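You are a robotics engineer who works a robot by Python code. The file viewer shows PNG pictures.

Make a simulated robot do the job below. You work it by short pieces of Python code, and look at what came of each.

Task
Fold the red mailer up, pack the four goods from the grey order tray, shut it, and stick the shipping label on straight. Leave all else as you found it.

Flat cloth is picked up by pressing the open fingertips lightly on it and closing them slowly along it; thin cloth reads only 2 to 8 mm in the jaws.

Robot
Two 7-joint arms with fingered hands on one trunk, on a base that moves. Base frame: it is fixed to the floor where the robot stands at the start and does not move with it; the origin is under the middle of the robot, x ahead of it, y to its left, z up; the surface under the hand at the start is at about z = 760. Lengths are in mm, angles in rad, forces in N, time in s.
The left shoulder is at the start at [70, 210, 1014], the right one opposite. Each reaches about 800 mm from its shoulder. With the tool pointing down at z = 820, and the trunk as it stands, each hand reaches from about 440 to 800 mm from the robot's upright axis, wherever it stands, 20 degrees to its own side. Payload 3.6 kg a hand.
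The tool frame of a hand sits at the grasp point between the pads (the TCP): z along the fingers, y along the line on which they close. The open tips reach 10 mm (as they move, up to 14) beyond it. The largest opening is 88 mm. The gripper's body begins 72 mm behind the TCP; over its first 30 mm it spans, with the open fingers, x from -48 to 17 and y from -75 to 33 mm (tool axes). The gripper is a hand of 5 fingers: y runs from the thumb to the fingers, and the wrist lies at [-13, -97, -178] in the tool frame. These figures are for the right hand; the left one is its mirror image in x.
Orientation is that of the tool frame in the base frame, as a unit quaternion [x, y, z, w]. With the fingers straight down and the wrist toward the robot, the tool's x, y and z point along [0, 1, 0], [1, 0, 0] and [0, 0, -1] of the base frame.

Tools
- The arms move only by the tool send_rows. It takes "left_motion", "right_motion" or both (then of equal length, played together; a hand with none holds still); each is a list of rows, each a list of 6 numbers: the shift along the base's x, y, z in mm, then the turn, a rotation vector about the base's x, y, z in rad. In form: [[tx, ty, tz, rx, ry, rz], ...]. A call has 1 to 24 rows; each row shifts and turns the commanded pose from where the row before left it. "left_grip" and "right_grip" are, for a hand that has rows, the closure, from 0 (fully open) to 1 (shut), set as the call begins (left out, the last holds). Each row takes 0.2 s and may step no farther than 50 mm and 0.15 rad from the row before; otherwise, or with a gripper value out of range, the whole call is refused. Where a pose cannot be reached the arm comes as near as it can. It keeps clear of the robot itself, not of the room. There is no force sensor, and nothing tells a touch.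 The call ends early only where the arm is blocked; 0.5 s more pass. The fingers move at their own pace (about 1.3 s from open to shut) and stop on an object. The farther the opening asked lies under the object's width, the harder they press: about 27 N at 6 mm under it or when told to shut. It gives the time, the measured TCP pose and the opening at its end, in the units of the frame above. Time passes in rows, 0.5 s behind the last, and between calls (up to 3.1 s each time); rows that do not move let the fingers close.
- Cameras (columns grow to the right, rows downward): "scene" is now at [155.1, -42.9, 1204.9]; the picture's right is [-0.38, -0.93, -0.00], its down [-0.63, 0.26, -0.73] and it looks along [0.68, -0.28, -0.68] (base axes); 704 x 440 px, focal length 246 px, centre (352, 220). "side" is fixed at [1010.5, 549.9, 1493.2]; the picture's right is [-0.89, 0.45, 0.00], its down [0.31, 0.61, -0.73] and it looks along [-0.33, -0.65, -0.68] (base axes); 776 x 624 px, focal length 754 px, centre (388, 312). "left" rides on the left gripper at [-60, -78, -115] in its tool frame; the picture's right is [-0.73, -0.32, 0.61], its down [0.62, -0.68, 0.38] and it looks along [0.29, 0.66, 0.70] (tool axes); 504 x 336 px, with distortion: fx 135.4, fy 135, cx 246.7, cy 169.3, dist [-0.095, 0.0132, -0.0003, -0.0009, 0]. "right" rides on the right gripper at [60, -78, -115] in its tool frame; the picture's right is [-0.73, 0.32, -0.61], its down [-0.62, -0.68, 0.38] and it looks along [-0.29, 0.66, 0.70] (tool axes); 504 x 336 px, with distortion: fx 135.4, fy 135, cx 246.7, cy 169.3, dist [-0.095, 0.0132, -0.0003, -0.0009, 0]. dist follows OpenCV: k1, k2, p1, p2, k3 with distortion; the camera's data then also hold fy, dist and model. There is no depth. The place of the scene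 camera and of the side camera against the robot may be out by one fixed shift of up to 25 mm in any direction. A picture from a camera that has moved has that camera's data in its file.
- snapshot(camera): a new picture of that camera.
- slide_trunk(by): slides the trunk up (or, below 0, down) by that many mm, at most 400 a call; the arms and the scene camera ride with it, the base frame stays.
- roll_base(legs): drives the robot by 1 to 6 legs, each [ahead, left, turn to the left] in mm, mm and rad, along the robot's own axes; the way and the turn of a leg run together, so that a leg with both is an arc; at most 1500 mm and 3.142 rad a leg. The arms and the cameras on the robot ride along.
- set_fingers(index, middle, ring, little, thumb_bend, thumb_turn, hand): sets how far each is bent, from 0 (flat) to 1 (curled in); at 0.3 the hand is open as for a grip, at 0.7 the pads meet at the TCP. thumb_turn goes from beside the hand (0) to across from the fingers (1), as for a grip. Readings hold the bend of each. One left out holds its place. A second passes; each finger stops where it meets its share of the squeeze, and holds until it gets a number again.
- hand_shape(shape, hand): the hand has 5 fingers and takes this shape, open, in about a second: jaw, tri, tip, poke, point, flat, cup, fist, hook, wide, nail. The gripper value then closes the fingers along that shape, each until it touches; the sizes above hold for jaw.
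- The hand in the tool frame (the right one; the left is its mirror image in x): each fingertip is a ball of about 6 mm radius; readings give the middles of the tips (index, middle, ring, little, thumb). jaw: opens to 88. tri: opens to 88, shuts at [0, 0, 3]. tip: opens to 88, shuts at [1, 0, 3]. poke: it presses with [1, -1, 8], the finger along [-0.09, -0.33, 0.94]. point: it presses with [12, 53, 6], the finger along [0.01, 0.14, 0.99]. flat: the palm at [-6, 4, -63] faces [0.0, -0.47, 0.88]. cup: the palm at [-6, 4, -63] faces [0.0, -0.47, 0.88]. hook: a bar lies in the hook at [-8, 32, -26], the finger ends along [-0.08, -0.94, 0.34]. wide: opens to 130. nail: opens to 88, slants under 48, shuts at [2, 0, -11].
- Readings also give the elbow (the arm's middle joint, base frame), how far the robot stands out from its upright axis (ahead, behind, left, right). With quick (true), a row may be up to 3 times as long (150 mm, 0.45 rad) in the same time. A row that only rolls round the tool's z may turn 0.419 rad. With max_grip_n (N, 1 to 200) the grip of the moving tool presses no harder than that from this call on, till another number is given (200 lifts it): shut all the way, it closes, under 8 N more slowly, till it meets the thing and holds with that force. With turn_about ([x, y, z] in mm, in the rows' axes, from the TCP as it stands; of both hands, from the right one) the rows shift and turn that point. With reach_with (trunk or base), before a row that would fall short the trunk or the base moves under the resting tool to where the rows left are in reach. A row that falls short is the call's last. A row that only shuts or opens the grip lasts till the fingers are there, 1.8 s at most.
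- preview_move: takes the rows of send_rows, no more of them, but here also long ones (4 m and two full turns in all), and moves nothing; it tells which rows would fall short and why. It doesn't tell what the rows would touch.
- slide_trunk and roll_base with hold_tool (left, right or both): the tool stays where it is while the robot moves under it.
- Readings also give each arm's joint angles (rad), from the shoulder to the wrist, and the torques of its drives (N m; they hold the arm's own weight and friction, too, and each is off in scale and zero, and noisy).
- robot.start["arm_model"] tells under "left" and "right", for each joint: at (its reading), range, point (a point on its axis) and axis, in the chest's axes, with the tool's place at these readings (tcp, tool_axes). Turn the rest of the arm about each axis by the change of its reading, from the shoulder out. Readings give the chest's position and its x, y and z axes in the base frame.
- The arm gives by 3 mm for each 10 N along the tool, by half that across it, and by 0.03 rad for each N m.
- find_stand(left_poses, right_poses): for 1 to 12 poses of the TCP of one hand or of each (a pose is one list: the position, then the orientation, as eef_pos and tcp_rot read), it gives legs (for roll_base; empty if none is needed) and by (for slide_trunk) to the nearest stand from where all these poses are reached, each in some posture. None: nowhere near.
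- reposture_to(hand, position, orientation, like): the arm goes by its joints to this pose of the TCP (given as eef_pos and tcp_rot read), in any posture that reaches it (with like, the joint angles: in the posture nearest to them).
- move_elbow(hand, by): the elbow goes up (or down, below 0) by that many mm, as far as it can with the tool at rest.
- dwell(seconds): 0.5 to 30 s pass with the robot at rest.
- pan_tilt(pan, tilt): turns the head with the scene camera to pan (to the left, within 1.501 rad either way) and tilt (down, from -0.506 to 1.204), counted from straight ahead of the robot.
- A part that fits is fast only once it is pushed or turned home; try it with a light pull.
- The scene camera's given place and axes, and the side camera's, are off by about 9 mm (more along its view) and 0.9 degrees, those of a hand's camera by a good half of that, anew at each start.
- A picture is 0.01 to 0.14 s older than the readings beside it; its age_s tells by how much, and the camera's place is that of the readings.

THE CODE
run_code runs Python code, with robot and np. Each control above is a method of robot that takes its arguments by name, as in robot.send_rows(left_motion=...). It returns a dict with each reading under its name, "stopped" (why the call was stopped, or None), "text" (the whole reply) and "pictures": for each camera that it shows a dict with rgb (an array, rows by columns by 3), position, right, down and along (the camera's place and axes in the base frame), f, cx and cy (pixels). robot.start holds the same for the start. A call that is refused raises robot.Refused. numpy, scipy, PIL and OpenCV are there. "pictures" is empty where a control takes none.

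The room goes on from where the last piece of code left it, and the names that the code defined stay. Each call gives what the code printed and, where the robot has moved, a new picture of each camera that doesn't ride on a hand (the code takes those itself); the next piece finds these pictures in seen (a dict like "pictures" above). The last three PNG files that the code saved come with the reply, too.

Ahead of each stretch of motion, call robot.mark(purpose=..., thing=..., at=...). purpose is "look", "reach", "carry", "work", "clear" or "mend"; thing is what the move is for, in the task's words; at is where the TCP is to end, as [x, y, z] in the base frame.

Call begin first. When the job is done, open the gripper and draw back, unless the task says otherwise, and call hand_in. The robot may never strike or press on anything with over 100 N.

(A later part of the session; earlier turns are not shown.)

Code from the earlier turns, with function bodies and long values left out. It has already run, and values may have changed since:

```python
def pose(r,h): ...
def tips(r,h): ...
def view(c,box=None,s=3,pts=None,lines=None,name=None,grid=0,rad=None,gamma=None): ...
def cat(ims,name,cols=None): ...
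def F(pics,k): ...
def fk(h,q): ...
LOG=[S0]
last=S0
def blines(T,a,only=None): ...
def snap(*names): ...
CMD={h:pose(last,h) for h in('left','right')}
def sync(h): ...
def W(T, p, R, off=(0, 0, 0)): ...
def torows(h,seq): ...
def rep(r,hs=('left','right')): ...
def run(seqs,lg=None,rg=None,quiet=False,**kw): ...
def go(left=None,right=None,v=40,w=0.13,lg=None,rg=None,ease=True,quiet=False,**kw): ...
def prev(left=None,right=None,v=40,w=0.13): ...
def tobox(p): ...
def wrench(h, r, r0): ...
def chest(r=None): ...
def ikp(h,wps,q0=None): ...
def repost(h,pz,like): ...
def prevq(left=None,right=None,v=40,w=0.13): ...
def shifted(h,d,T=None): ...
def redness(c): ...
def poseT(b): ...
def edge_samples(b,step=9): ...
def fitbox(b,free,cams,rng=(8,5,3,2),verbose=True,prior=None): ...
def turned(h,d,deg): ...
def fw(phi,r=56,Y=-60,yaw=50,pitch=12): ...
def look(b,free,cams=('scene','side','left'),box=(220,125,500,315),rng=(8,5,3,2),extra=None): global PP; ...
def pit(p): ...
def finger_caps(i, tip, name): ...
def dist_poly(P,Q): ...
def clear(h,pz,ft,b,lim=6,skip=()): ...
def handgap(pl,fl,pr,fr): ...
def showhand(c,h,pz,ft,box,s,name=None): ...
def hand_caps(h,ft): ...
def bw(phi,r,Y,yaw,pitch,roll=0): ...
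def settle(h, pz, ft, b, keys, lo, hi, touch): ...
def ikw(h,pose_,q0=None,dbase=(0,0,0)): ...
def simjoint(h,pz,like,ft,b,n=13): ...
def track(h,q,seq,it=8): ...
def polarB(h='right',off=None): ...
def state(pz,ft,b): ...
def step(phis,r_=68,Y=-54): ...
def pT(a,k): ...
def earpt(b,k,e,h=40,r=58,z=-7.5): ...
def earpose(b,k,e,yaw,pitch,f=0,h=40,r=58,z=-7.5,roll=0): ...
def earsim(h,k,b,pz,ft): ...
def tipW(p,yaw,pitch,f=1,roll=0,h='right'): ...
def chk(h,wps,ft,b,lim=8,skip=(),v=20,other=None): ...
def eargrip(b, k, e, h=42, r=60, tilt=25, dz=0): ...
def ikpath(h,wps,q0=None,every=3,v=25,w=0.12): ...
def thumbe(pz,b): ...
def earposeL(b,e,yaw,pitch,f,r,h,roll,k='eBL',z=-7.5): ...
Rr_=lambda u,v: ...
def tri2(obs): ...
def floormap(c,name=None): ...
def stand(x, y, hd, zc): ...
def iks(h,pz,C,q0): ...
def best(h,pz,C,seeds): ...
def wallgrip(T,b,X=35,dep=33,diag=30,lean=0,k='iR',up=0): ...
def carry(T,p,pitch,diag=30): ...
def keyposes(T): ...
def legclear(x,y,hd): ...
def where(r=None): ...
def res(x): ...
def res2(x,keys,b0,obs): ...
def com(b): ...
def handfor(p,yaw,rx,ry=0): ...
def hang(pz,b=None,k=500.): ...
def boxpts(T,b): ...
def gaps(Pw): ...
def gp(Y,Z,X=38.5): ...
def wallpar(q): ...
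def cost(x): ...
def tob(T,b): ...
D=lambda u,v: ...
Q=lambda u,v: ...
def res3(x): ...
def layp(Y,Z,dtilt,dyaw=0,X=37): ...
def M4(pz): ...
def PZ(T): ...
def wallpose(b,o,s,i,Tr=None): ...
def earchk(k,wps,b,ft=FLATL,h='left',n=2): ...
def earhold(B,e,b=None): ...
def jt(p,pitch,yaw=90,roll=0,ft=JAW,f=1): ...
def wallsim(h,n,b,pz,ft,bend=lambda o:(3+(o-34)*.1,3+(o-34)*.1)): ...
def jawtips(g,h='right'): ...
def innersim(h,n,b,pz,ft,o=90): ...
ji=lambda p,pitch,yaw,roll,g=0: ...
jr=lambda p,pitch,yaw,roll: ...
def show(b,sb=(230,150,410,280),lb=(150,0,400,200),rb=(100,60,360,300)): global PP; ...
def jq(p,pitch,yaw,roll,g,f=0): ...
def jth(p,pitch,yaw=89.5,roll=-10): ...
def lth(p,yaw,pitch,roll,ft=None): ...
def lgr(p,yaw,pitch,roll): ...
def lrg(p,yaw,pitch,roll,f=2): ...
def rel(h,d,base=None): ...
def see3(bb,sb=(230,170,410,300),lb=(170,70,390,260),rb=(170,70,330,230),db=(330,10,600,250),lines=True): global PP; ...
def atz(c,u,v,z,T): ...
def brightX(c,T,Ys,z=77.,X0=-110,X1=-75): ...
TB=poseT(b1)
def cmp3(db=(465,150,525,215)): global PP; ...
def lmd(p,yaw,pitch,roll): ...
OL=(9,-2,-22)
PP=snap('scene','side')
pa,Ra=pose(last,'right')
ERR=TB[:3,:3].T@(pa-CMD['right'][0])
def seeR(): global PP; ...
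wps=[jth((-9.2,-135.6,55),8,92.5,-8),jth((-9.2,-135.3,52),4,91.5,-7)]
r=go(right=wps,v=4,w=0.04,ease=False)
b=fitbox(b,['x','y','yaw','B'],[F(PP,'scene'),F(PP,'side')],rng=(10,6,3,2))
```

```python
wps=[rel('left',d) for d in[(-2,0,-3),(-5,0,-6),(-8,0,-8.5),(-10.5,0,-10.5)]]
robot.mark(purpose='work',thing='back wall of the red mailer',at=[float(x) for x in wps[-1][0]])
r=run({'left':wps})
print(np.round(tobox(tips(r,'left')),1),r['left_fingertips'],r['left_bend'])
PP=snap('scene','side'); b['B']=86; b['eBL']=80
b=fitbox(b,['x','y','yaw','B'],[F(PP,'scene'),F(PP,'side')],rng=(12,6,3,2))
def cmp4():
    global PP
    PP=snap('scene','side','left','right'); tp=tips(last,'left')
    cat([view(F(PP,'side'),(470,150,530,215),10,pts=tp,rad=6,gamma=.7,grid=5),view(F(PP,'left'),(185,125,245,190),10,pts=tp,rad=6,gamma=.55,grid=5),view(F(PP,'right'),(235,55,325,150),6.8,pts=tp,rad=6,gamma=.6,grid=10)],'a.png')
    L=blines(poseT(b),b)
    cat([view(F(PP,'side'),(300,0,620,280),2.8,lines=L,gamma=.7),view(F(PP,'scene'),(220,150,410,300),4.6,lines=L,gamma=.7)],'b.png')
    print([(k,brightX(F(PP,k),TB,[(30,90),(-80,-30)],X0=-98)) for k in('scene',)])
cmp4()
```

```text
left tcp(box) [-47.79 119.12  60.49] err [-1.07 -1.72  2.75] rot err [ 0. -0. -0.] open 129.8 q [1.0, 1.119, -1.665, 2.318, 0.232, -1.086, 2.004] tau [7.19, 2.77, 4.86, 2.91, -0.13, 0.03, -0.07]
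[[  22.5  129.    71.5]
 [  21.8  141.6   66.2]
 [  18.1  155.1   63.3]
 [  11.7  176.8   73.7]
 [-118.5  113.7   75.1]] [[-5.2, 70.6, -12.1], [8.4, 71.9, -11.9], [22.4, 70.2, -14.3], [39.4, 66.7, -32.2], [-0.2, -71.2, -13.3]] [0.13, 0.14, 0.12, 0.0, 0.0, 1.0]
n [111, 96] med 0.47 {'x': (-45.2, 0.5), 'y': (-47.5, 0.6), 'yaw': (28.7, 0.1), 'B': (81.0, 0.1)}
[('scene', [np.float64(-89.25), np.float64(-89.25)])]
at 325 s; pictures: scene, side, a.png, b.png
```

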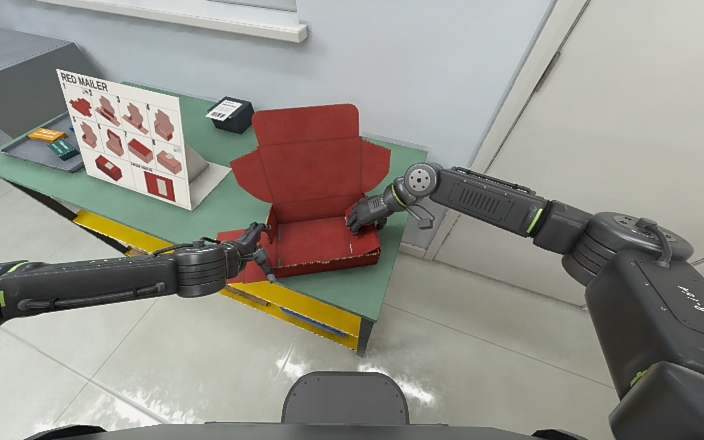

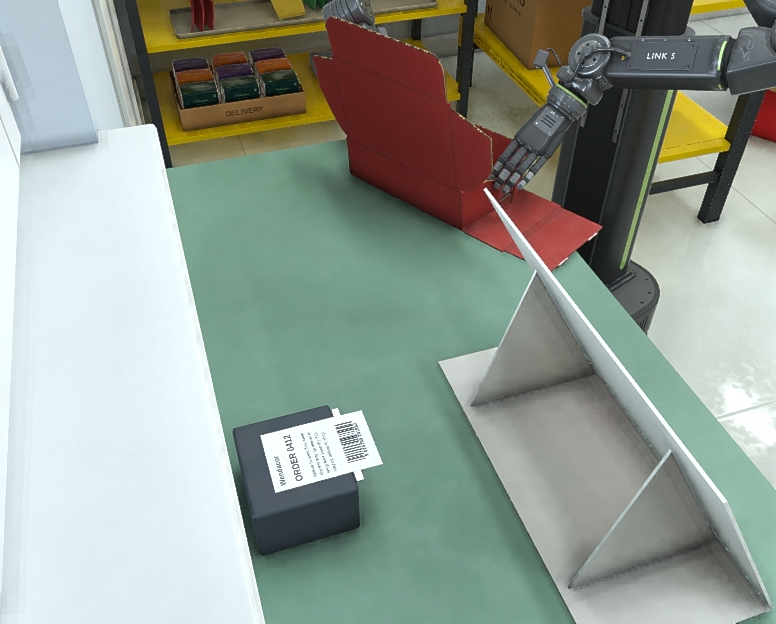

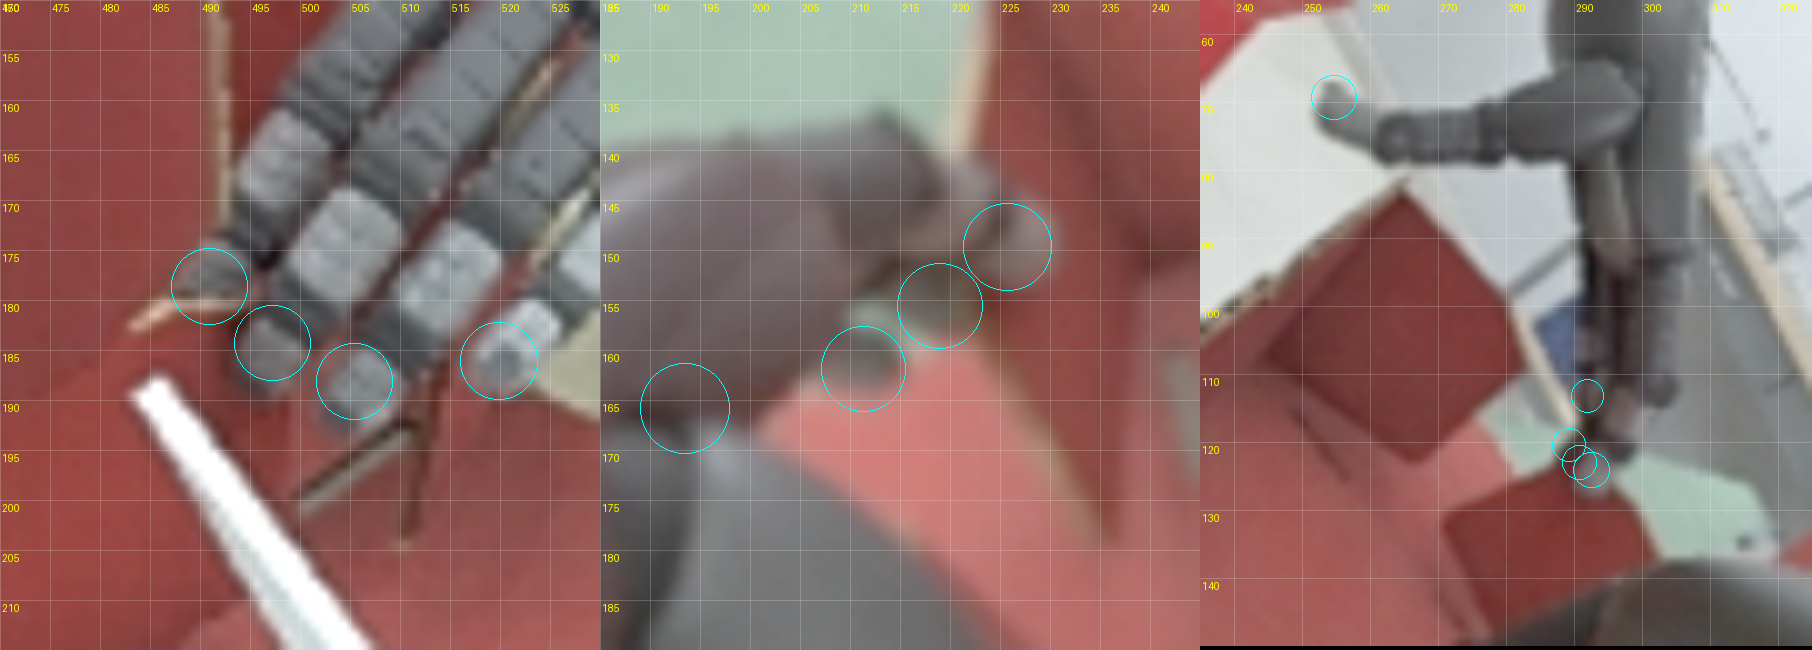

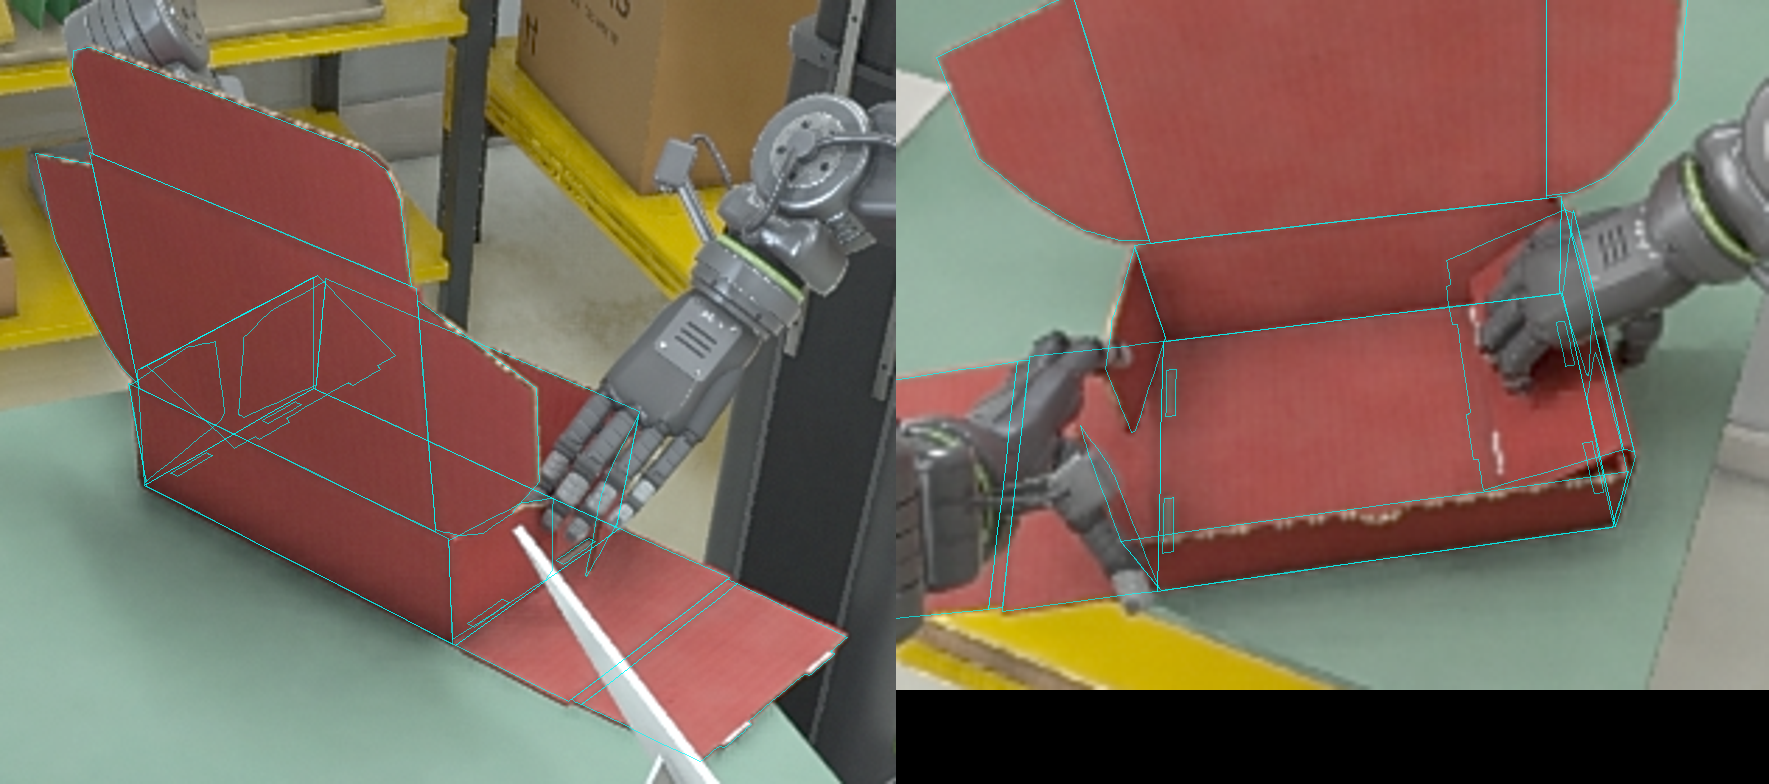

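```python
WIDEL=np.array([[-4.6,70.2,-12.1],[8.8,70.7,-10.5],[22.4,70.2,-14.3],[39.4,66.7,-32.2],[-0.2,-71.2,-13.3]])
wps=[rel('left',(0,0,12)),rel('left',(8,0,24)),lmd((46,137,94),*OL),lmd((46,137,89),*OL)]
robot.mark(purpose='mend',thing='back ear of the red mailer',at=[float(x) for x in wps[-1][0]])
r=go(left=wps,v=12,ease=False)
print(np.round(tobox(tips(r,'left')),1),r['left_fingertips'],r['left_bend'])
PP=snap('scene','side'); b=fitbox(b,['x','y','yaw','B'],[F(PP,'scene'),F(PP,'side')],rng=(6,3,2)); cmp4()
```

```text
left tcp(box) [-23.88 114.34  87.59] err [-1.48 -0.52  2.74] rot err [ 0.  0. -0.] open 129.8 q [1.073, 1.105, -1.609, 2.3, 0.375, -1.1, 1.93] tau [8.81, 2.31, 6.29, 2.35, -0.66, 0.06, -0.01]
[[ 46.4 124.2  98.4]
 [ 46.4 137.3  91.4]
 [ 42.  150.2  90.2]
 [ 35.7 172.  100.6]
 [-94.6 108.9 102.4]] [[-5.2, 70.6, -12.1], [9.4, 72.7, -10.5], [22.4, 70.2, -14.3], [39.4, 66.7, -32.2], [-0.2, -71.2, -13.3]] [0.14, 0.15, 0.12, 0.0, 0.0, 1.0]
n [22, 73] med 0.76 {'x': (-42.1, 0.8), 'y': (-70.0, 1.1), 'yaw': (30.7, 0.3), 'B': (81.0, 0.3)}
[('scene', [np.float64(-98.0), np.float64(-81.25)])]
at 327 s; pictures: scene, side, a.png, b.png
```

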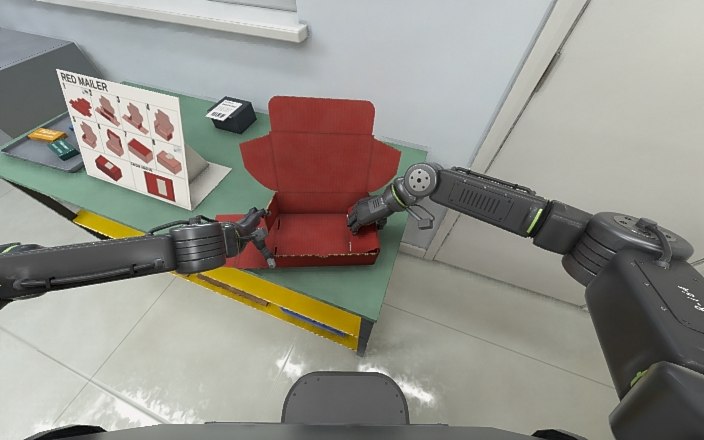

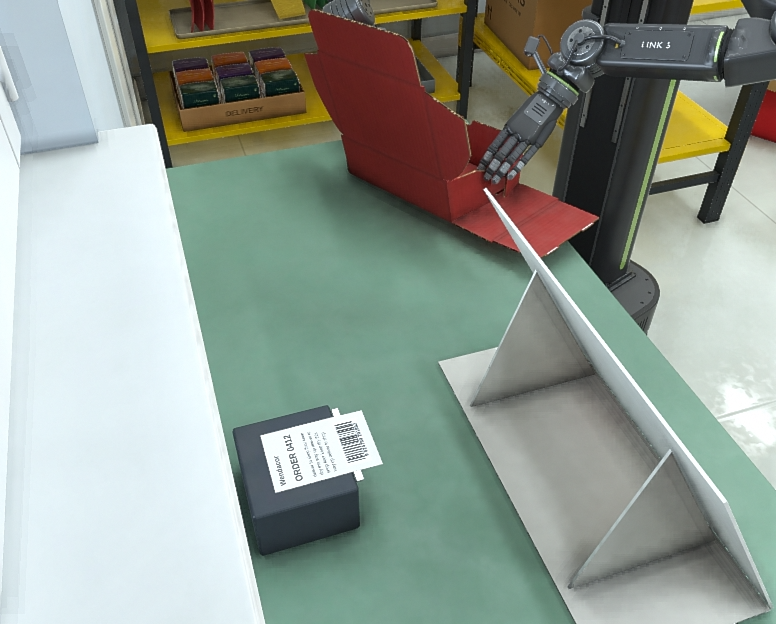

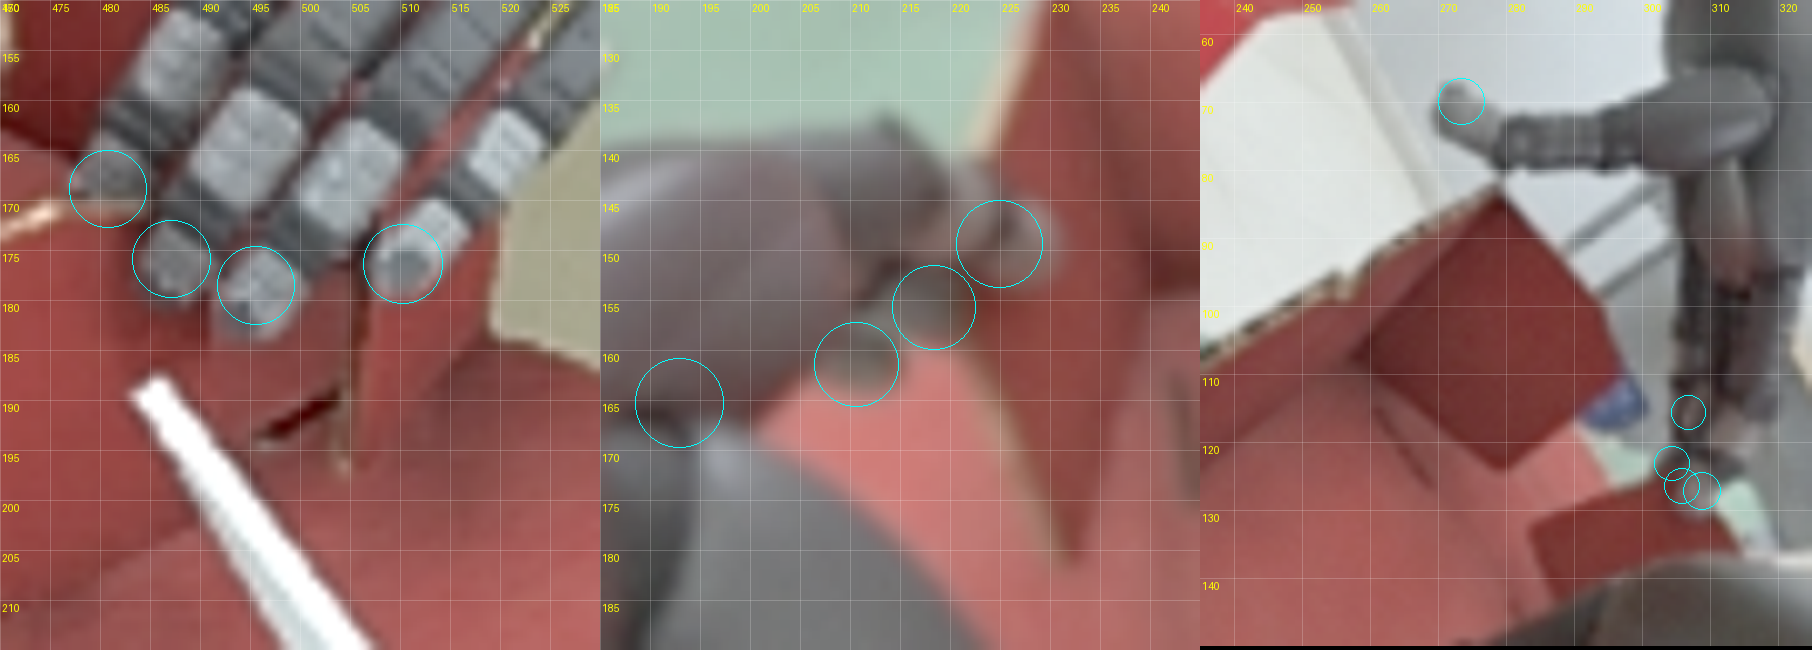

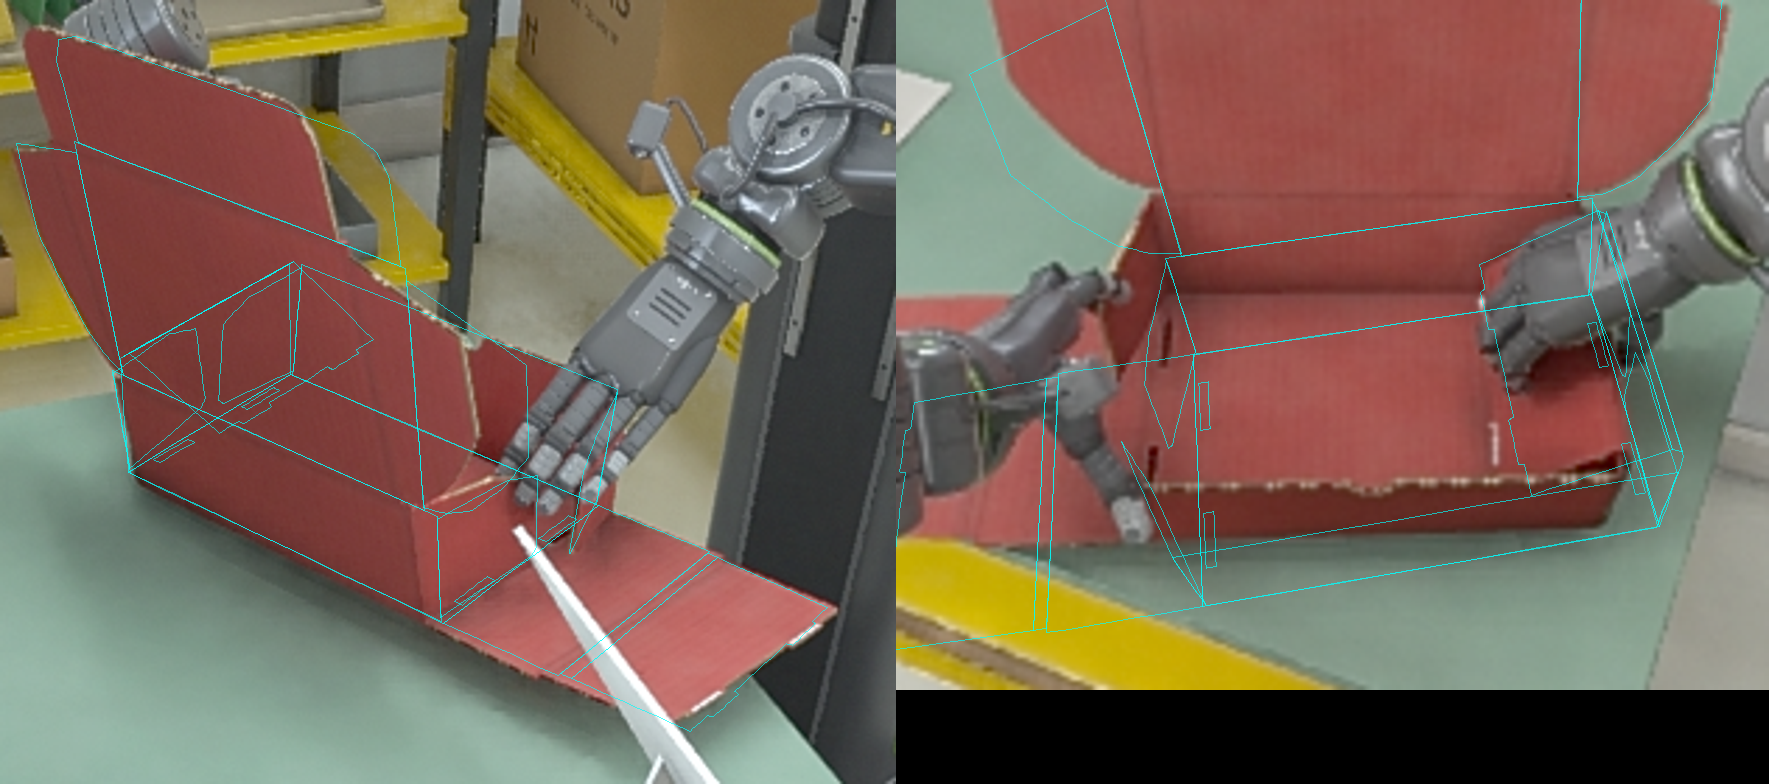

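```python
Rl=TB[:3,:3].T@CMD['left'][1]
print(tobox(CMD['left'][0]))
wps=[W(TB,p,Rl) for p in[(-28,116.5,78),(-35,119,68),(-39,120.8,61),(-40,120.8,58),(-42.5,120.8,54.5),(-45.5,120.8,51.5),(-48,120.8,49)]]
robot.mark(purpose='mend',thing='red mailer',at=[float(x) for x in wps[-1][0]])
r=run({'left':wps}); rep(r,['right'])
print(np.round(tobox(tips(r,'left')),1),r['left_fingertips'],r['left_bend'])
PP=snap('scene','side'); b.update(x=-42,y=-46,yaw=27,B=86)
b=fitbox(b,['x','y','yaw','B'],[F(PP,'scene'),F(PP,'side')],rng=(14,8,5,3,2)); cmp4()
```

```text
[-22.4  114.86  84.85]
left tcp(box) [-48.63 119.43  51.59] err [-0.63 -1.37  2.59] rot err [ 0.01 -0.01  0.  ] open 130.2 q [0.953, 1.108, -1.642, 2.302, 0.194, -1.082, 2.005] tau [6.41, 3.21, 4.31, 2.44, 0.1, -0.11, 0.0]
right tcp(box) [ -10.52 -108.3    56.69] err [ 0.06 -2.42 -0.63] rot err [ 0.   -0.   -0.01] open 39.5 q [1.079, 0.656, -1.421, 1.578, 1.745, -0.901, -1.114] tau [11.27, 3.2, 4.54, 1.58, 0.2, 0.24, 0.09]
[[  21.5  129.4   63.2]
 [  20.6  142.3   56.8]
 [  17.1  155.5   55. ]
 [  10.6  177.2   65.4]
 [-119.5  113.8   65.5]] [[-5.2, 70.6, -12.1], [9.2, 71.7, -11.0], [22.4, 70.2, -14.3], [39.4, 66.7, -32.2], [-0.2, -71.2, -13.3]] [0.13, 0.15, 0.12, 0.0, 0.0, 1.0]
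n [108, 81] med 0.53 {'x': (-41.3, 0.7), 'y': (-48.3, 0.6), 'yaw': (27.9, 0.2), 'B': (88.1, 0.2)}
[('scene', [np.float64(-86.25), np.float64(-87.75)])]
at 329 s; pictures: scene, side, a.png, b.png
```

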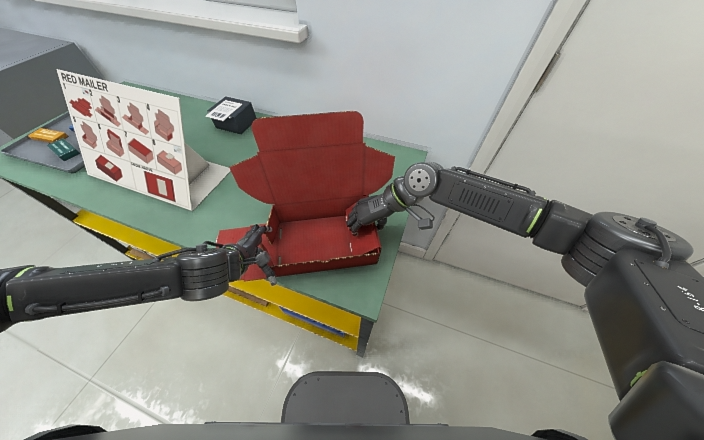

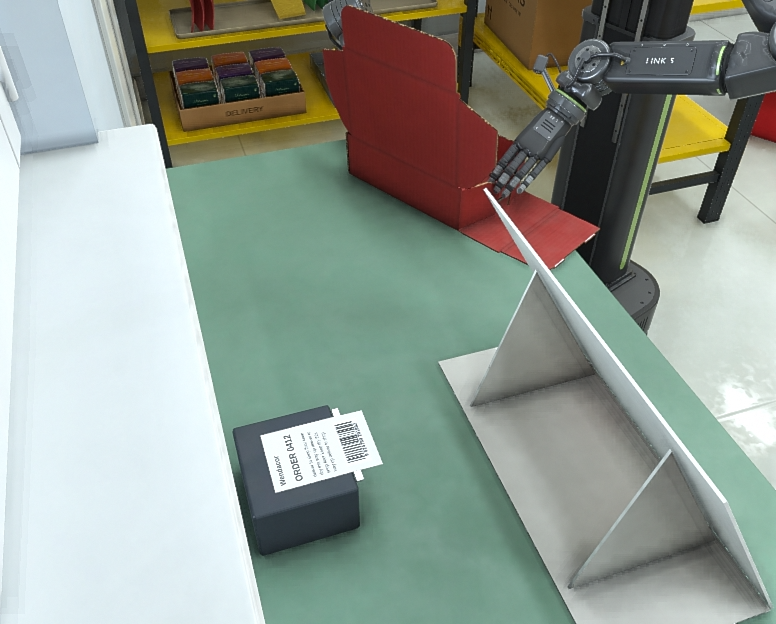

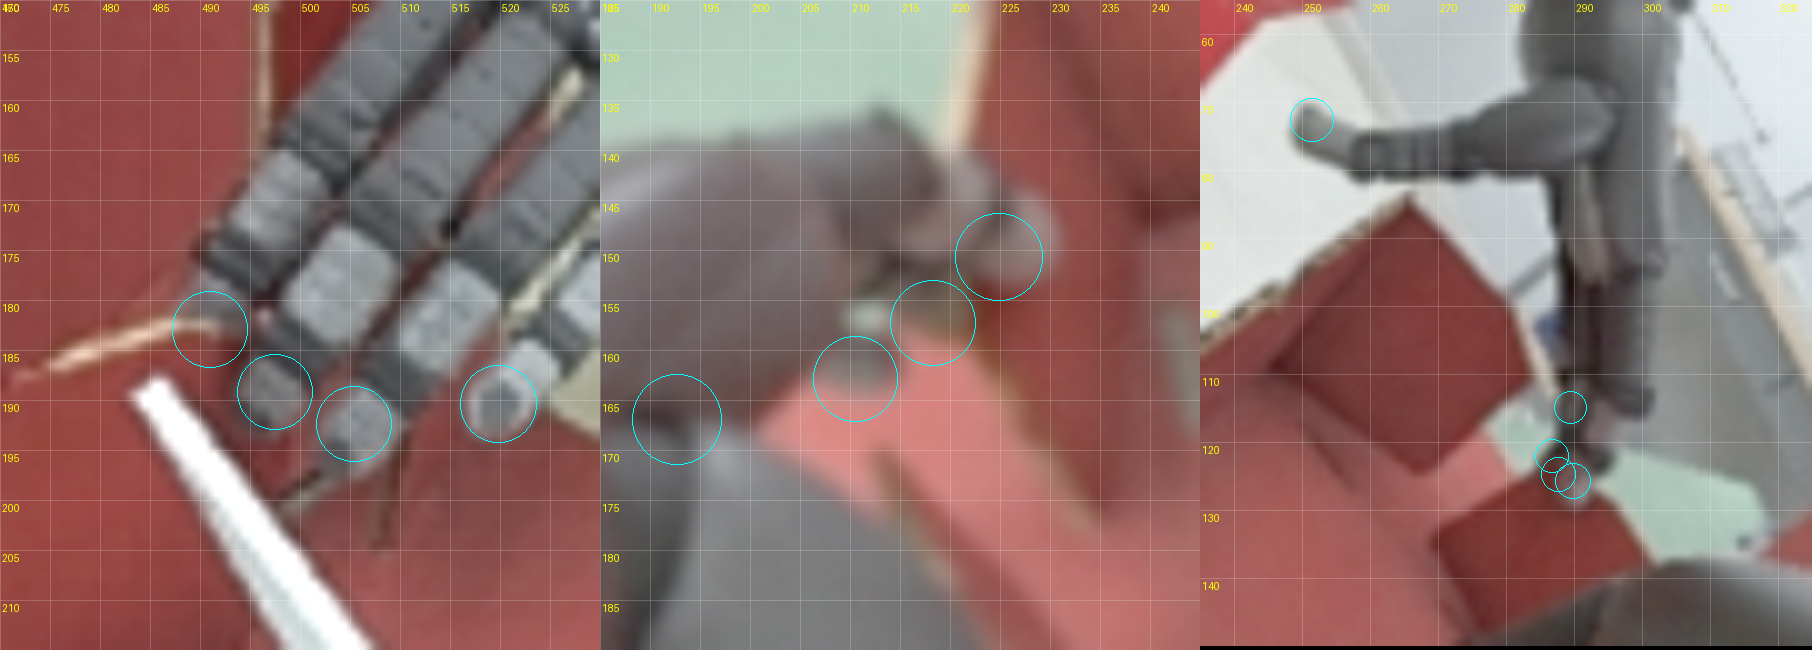

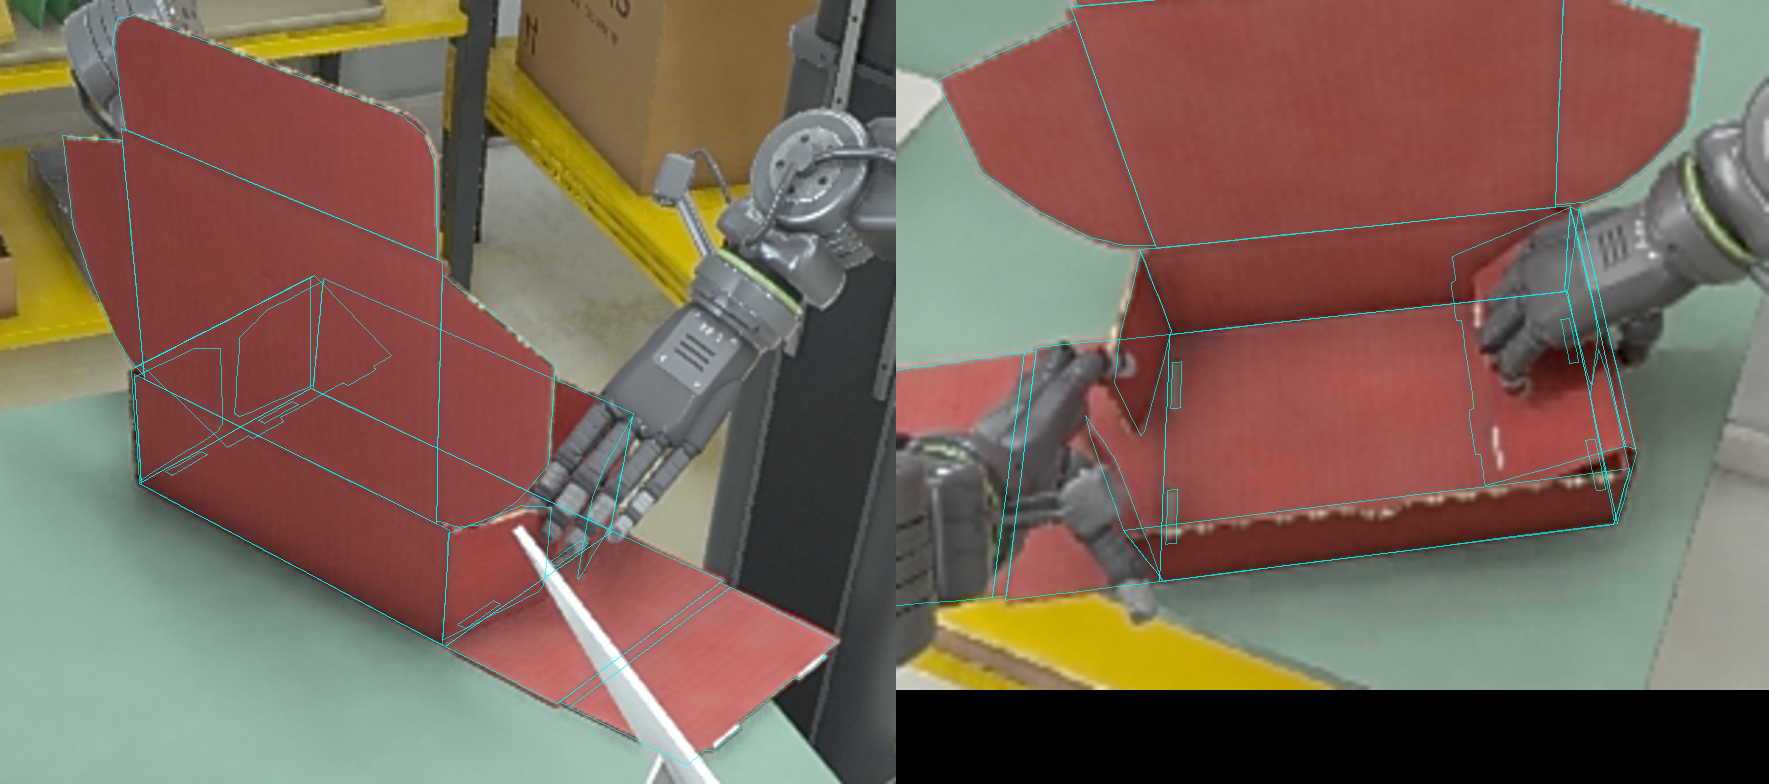

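```python
b.update(x=-43.2,y=-48,yaw=27.8,B=88.5); BX=dict(b); TB=poseT(b)
RT=np.array(last['right_fingertips']); pa,Ra=pose(last,'right'); ERR=TB[:3,:3].T@(pa-CMD['right'][0]); print(ERR,np.round(tobox(tips(last,'right')),1),RT)
t0=tobox(tips(last,'right'))[4]
wps=[jth((t0[0],t0[1],48),2,91,-6),jth((t0[0],t0[1],44),0,90,-5)]
robot.mark(purpose='work',thing='right inner wall of the red mailer',at=[float(x) for x in wps[-1][0]])
r=go(right=wps,v=4,w=0.04,ease=False); rep(r,['left'])
print(np.round(tobox(tips(r,'right')),1),r['right_fingertips']); seeR()
```

```text
[ 0.09 -2.42 -0.63] [[ -17.4  -80.9   54.8]
 [  -2.4  -81.    55.2]
 [  10.5  -85.7   60.9]
 [  21.4  -85.9   71.8]
 [  -9.6 -135.    51.2]] [[  5.8  26.2   3. ]
 [ -9.1  25.5   4.5]
 [-22.4  20.7   0. ]
 [-34.6  20.7  -9.4]
 [  0.4 -28.3   3.5]]
right tcp(box) [ -10.91 -106.94   47.89] err [-1.34 -2.63 -0.26] rot err [ 0. -0.  0.] open 38.9 q [1.107, 0.625, -1.463, 1.564, 1.672, -0.915, -0.995] tau [11.06, 2.59, 4.72, 0.7, -0.02, 0.27, 0.04]
left tcp(box) [-52.29 120.03  51.59] err [-0.74 -1.44  2.59] rot err [ 0.01 -0.01 -0.  ] open 129.6 q [0.953, 1.108, -1.642, 2.302, 0.194, -1.082, 2.005] tau [6.64, 3.64, 4.21, 2.26, 0.25, -0.08, 0.01]
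[[ -15.7  -82.    44.9]
 [  -2.2  -81.7   46. ]
 [  11.4  -86.2   49.9]
 [  22.7  -86.2   60.4]
 [ -10.9 -135.2   44.3]] [[5.0, 25.0, 2.6], [-8.6, 25.2, 2.7], [-22.4, 20.7, 0.0], [-34.6, 20.7, -9.4], [0.4, -28.3, 3.5]]
at 330 s; pictures: scene, side, a.png, b.png
```

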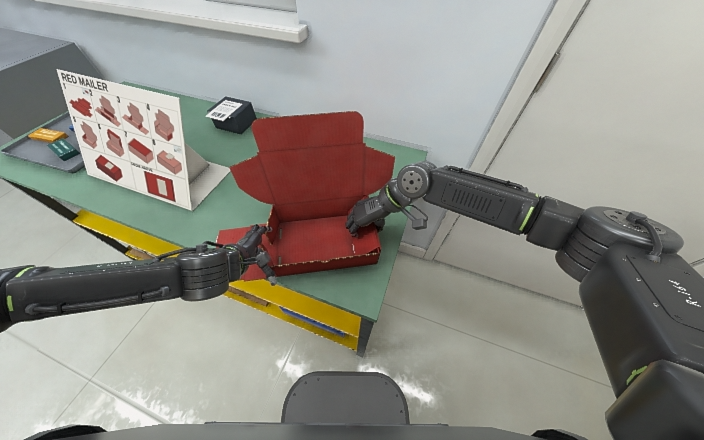

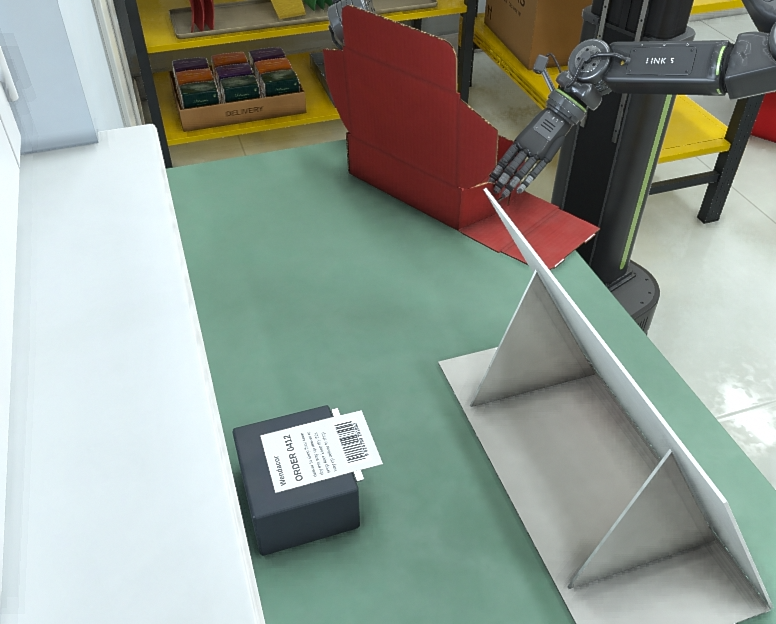

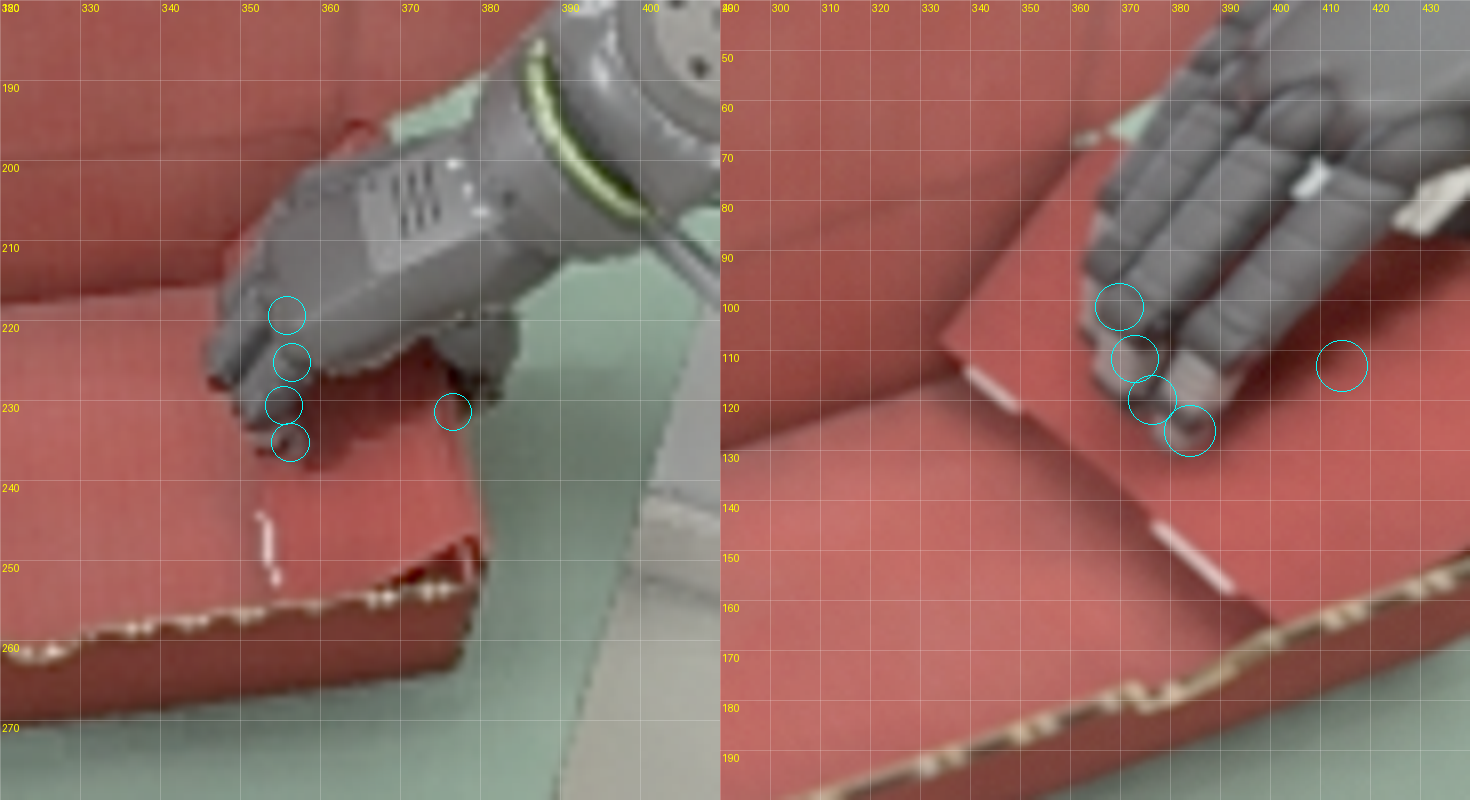

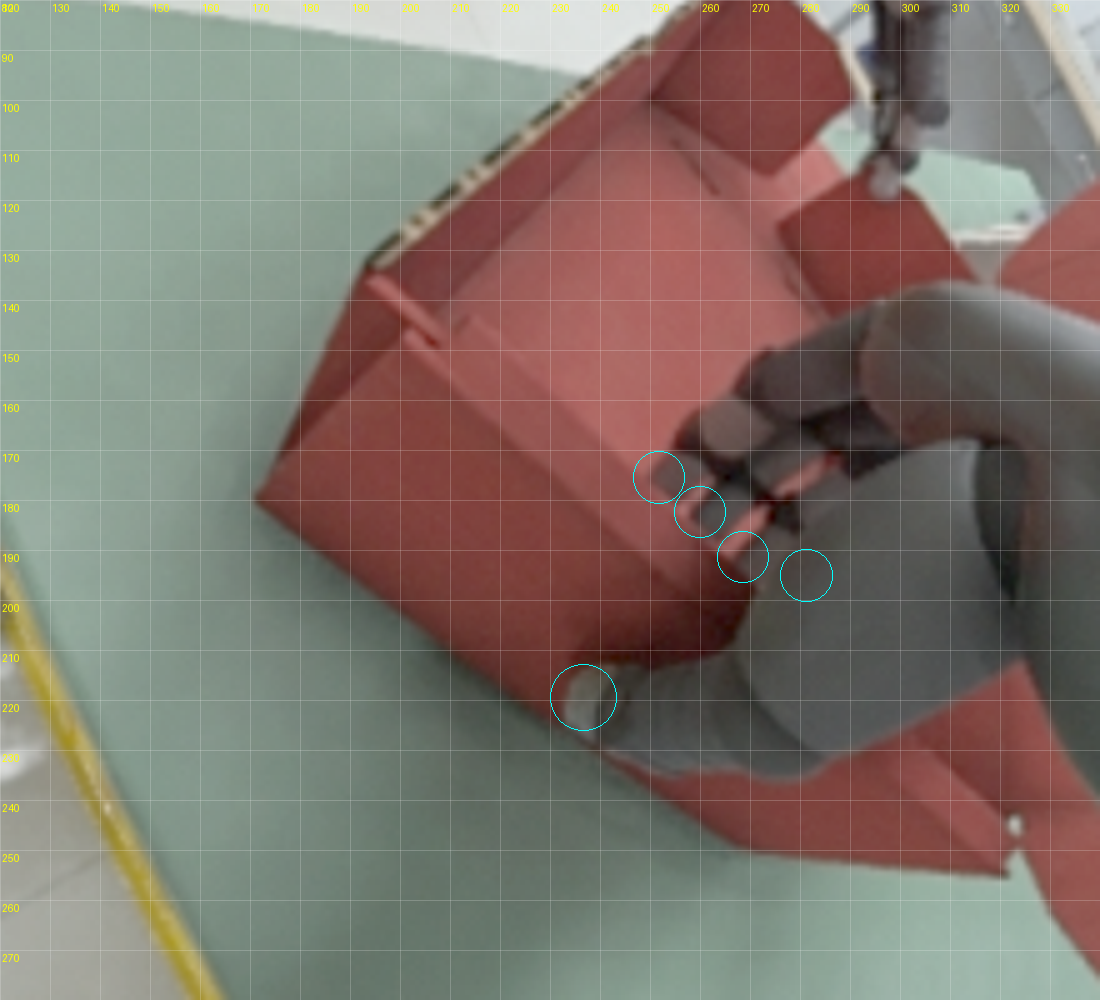

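```python
prev=None
for i,x in enumerate(LOG):
    k=(x['right_shape'],tuple(np.round(x['right_bend'],1)))
    if i>len(LOG)-75 and k!=prev: print(i,x['clock'],x['right_shape'],x['right_opening'],x['right_bend'],x['right_fingertips'][1],x['right_fingertips'][4],'|',x['text'][:90].replace('\n',' '))
    prev=k
print(last['text'])
```

```text
62 180.6 jaw 34.3 [0.56, 0.54, 0.56, 0.59, 0.54, 1.0] [-8.8, 23.1, 3.4] [0.2, -23.7, 1.7] | clock: 180.6 left_eef_pos: [181.2, -258.2, 395.5] left_tcp_rot: [0.983, 0.182, -0.007, -0.
63 182.5 jaw 1.0 [0.72, 0.71, 0.68, 0.72, 0.67, 1.0] [-10.1, 5.3, 1.6] [-1.0, -7.5, 2.0] | clock: 182.5 left_eef_pos: [181.2, -258.2, 395.5] left_tcp_rot: [0.983, 0.182, -0.007, -0.
76 225.2 jaw 39.6 [0.52, 0.52, 0.52, 0.52, 0.52, 1.0] [-9.4, 26.4, 4.1] [-0.2, -27.1, 3.8] | clock: 225.2 left_eef_pos: [403.4, -413.9, 771.5] left_tcp_rot: [0.951, 0.308, 0.005, 0.00
77 229.1 jaw 0.0 [0.72, 0.72, 0.71, 0.71, 0.77, 1.0] [-10.1, 0.5, 1.9] [-2.0, 2.7, -0.8] | clock: 229.1 left_eef_pos: [403.2, -413.9, 771.5] left_tcp_rot: [0.951, 0.308, 0.006, 0.00
92 260.3 jaw 80.4 [0.31, 0.3, 0.3, 0.3, 0.34, 0.97] [-9.0, 50.5, 2.8] [0.3, -49.8, 1.6] | clock: 260.3 left_eef_pos: [409.4, -329.0, 812.1] left_tcp_rot: [0.929, 0.326, 0.151, -0.0
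94 267.0 jaw 80.5 [0.31, 0.3, 0.3, 0.3, 0.35, 0.97] [-9.0, 50.5, 2.8] [0.3, -49.8, 1.6] | clock: 267.0 left_eef_pos: [400.8, -332.1, 803.9] left_tcp_rot: [0.909, 0.328, 0.235, -0.1
95 271.0 jaw 78.9 [0.31, 0.3, 0.3, 0.3, 0.34, 0.97] [-9.0, 50.5, 2.8] [0.3, -49.8, 1.6] | clock: 271.0 left_eef_pos: [400.1, -334.8, 803.3] left_tcp_rot: [0.906, 0.328, 0.246, -0.1
96 275.1 jaw 65.4 [0.39, 0.4, 0.4, 0.4, 0.41, 0.99] [-10.3, 40.2, 2.6] [0.0, -39.1, 2.1] | clock: 275.1 left_eef_pos: [399.6, -335.1, 803.0] left_tcp_rot: [0.906, 0.328, 0.246, -0.1
97 276.9 jaw 54.3 [0.4, 0.39, 0.45, 0.45, 0.5, 0.99] [-9.1, 39.7, 3.4] [1.7, -27.1, 3.0] | clock: 276.9 left_eef_pos: [399.6, -334.6, 802.8] left_tcp_rot: [0.906, 0.327, 0.246, -0.1
98 279.2 jaw 88.1 [0.29, 0.3, 0.3, 0.33, 0.3, 0.97] [-8.8, 50.2, 2.5] [0.1, -49.4, 0.6] | clock: 279.2 left_eef_pos: [399.9, -333.1, 803.3] left_tcp_rot: [0.906, 0.327, 0.246, -0.1
100 283.5 fingers 58.2 [0.3, 0.3, 0.3, 0.3, 0.53, 0.97] [-8.8, 50.2, 2.5] [5.0, -23.3, 1.8] | clock: 283.5 left_eef_pos: [400.0, -332.7, 803.0] left_tcp_rot: [0.906, 0.326, 0.247, -0.1
101 284.6 fingers 86.0 [0.3, 0.3, 0.3, 0.3, 0.3, 0.97] [-8.8, 50.2, 2.5] [1.4, -51.2, 1.2] | clock: 284.6 left_eef_pos: [400.0, -332.7, 802.9] left_tcp_rot: [0.906, 0.326, 0.247, -0.1
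103 289.3 jaw 42.4 [0.51, 0.51, 0.52, 0.52, 0.49, 0.99] [-9.5, 28.1, 2.9] [1.5, -26.8, 2.9] | clock: 289.3 left_eef_pos: [400.9, -331.1, 801.6] left_tcp_rot: [0.906, 0.328, 0.247, -0.1
104 290.2 jaw 39.0 [0.52, 0.54, 0.58, 0.58, 0.52, 1.0] [-9.1, 23.8, 2.2] [0.1, -26.8, 3.1] | clock: 290.2 left_eef_pos: [400.8, -331.5, 801.4] left_tcp_rot: [0.906, 0.327, 0.246, -0.1
clock: 329.6
left_eef_pos: [327.9, -338.1, 811.8]
left_tcp_rot: [0.503, 0.843, -0.106, 0.158]
left_opening: 129.6
left_shape: wide
left_bend: [0.13, 0.15, 0.12, 0.0, 0.0, 1.0]
left_fingertips: [[-5.3, 70.0, -12.5], [9.2, 71.7, -11.0], [22.4, 70.2, -14.3], [39.4, 66.7, -32.2], [-0.2, -71.2, -13.3]]
left_joint angles: [0.953, 1.108, -1.642, 2.302, 0.194, -1.082, 2.005]
left_joint torques: [6.64, 3.64, 4.21, 2.26, 0.25, -0.08, 0.01]
left_elbow: [62.6, -78.6, 1068.3]
right_eef_pos: [441.7, -538.8, 808.1]
right_tcp_rot: [-0.168, 0.985, 0.008, 0.044]
right_opening: 38.9
right_shape: jaw
right_bend: [0.52, 0.53, 0.57, 0.58, 0.51, 1.0]
right_fingertips: [[5.0, 25.0, 2.6], [-8.6, 25.2, 2.7], [-22.4, 20.7, 0.0], [-34.6, 20.7, -9.4], [0.4, -28.3, 3.5]]
right_joint angles: [1.107, 0.625, -1.463, 1.564, 1.672, -0.915, -0.995]
right_joint torques: [11.06, 2.59, 4.72, 0.7, -0.02, 0.27, 0.04]
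right_elbow: [329.6, -880.9, 1046.2]
right joints allow a turn about the tool's z of: [1.745, -2.094]
trunk travel left (down, up): [-699.0, 241.0]
robot x, y, heading: [-47.7, -580.1, 0.193]
stands out: [553.0, 267.0, 534.0, 434.0]
chest position: [-44.3, -579.9, 1162.6]
chest axes: [[0.9816, 0.191, -0.0019], [-0.191, 0.9816, -0.0003], [0.0018, 0.0007, 1.0]]
head pan, tilt: [-0.002, 0.949]
at 330 s; pictures: none, as the robot has not moved
```

```python
wps=[rel('right',(0,-4.5,-2))]
robot.mark(purpose='work',thing='right inner wall of the red mailer',at=[float(x) for x in rel('right',(0,-15,-10))[0]])
r=run({'right':wps},rg=0.66,max_grip_n=6); rep(r,['left'])
print(np.round(tobox(tips(r,'right')),1),r['right_fingertips'],r['right_bend']); seeR()
```

```text
right tcp(box) [ -10.47 -109.95   44.89] err [-0.9  -1.14 -1.26] rot err [-0. -0.  0.] open 34.2 q [1.1, 0.63, -1.461, 1.559, 1.676, -0.915, -1.009] tau [11.58, 3.37, 4.89, 1.1, 0.08, 0.26, 0.09]
left tcp(box) [-52.07 120.06  51.59] err [-0.52 -1.42  2.59] rot err [ 0.01 -0.01 -0.  ] open 130.0 q [0.953, 1.108, -1.642, 2.302, 0.195, -1.08, 2.004] tau [6.45, 3.91, 4.04, 2.5, 0.23, -0.15, 0.05]
[[ -14.6  -87.9   41.3]
 [  -1.9  -87.8   42.7]
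 [  12.6  -88.    46.9]
 [  23.6  -90.6   58.1]
 [ -10.3 -132.    43.4]] [[4.4, 22.1, 3.2], [-8.4, 22.2, 2.9], [-23.2, 21.9, 0.0], [-35.1, 19.3, -10.2], [0.0, -22.0, 1.5]] [0.55, 0.56, 0.56, 0.59, 0.53, 1.0]
at 331 s; pictures: scene, side, a.png, b.png
```

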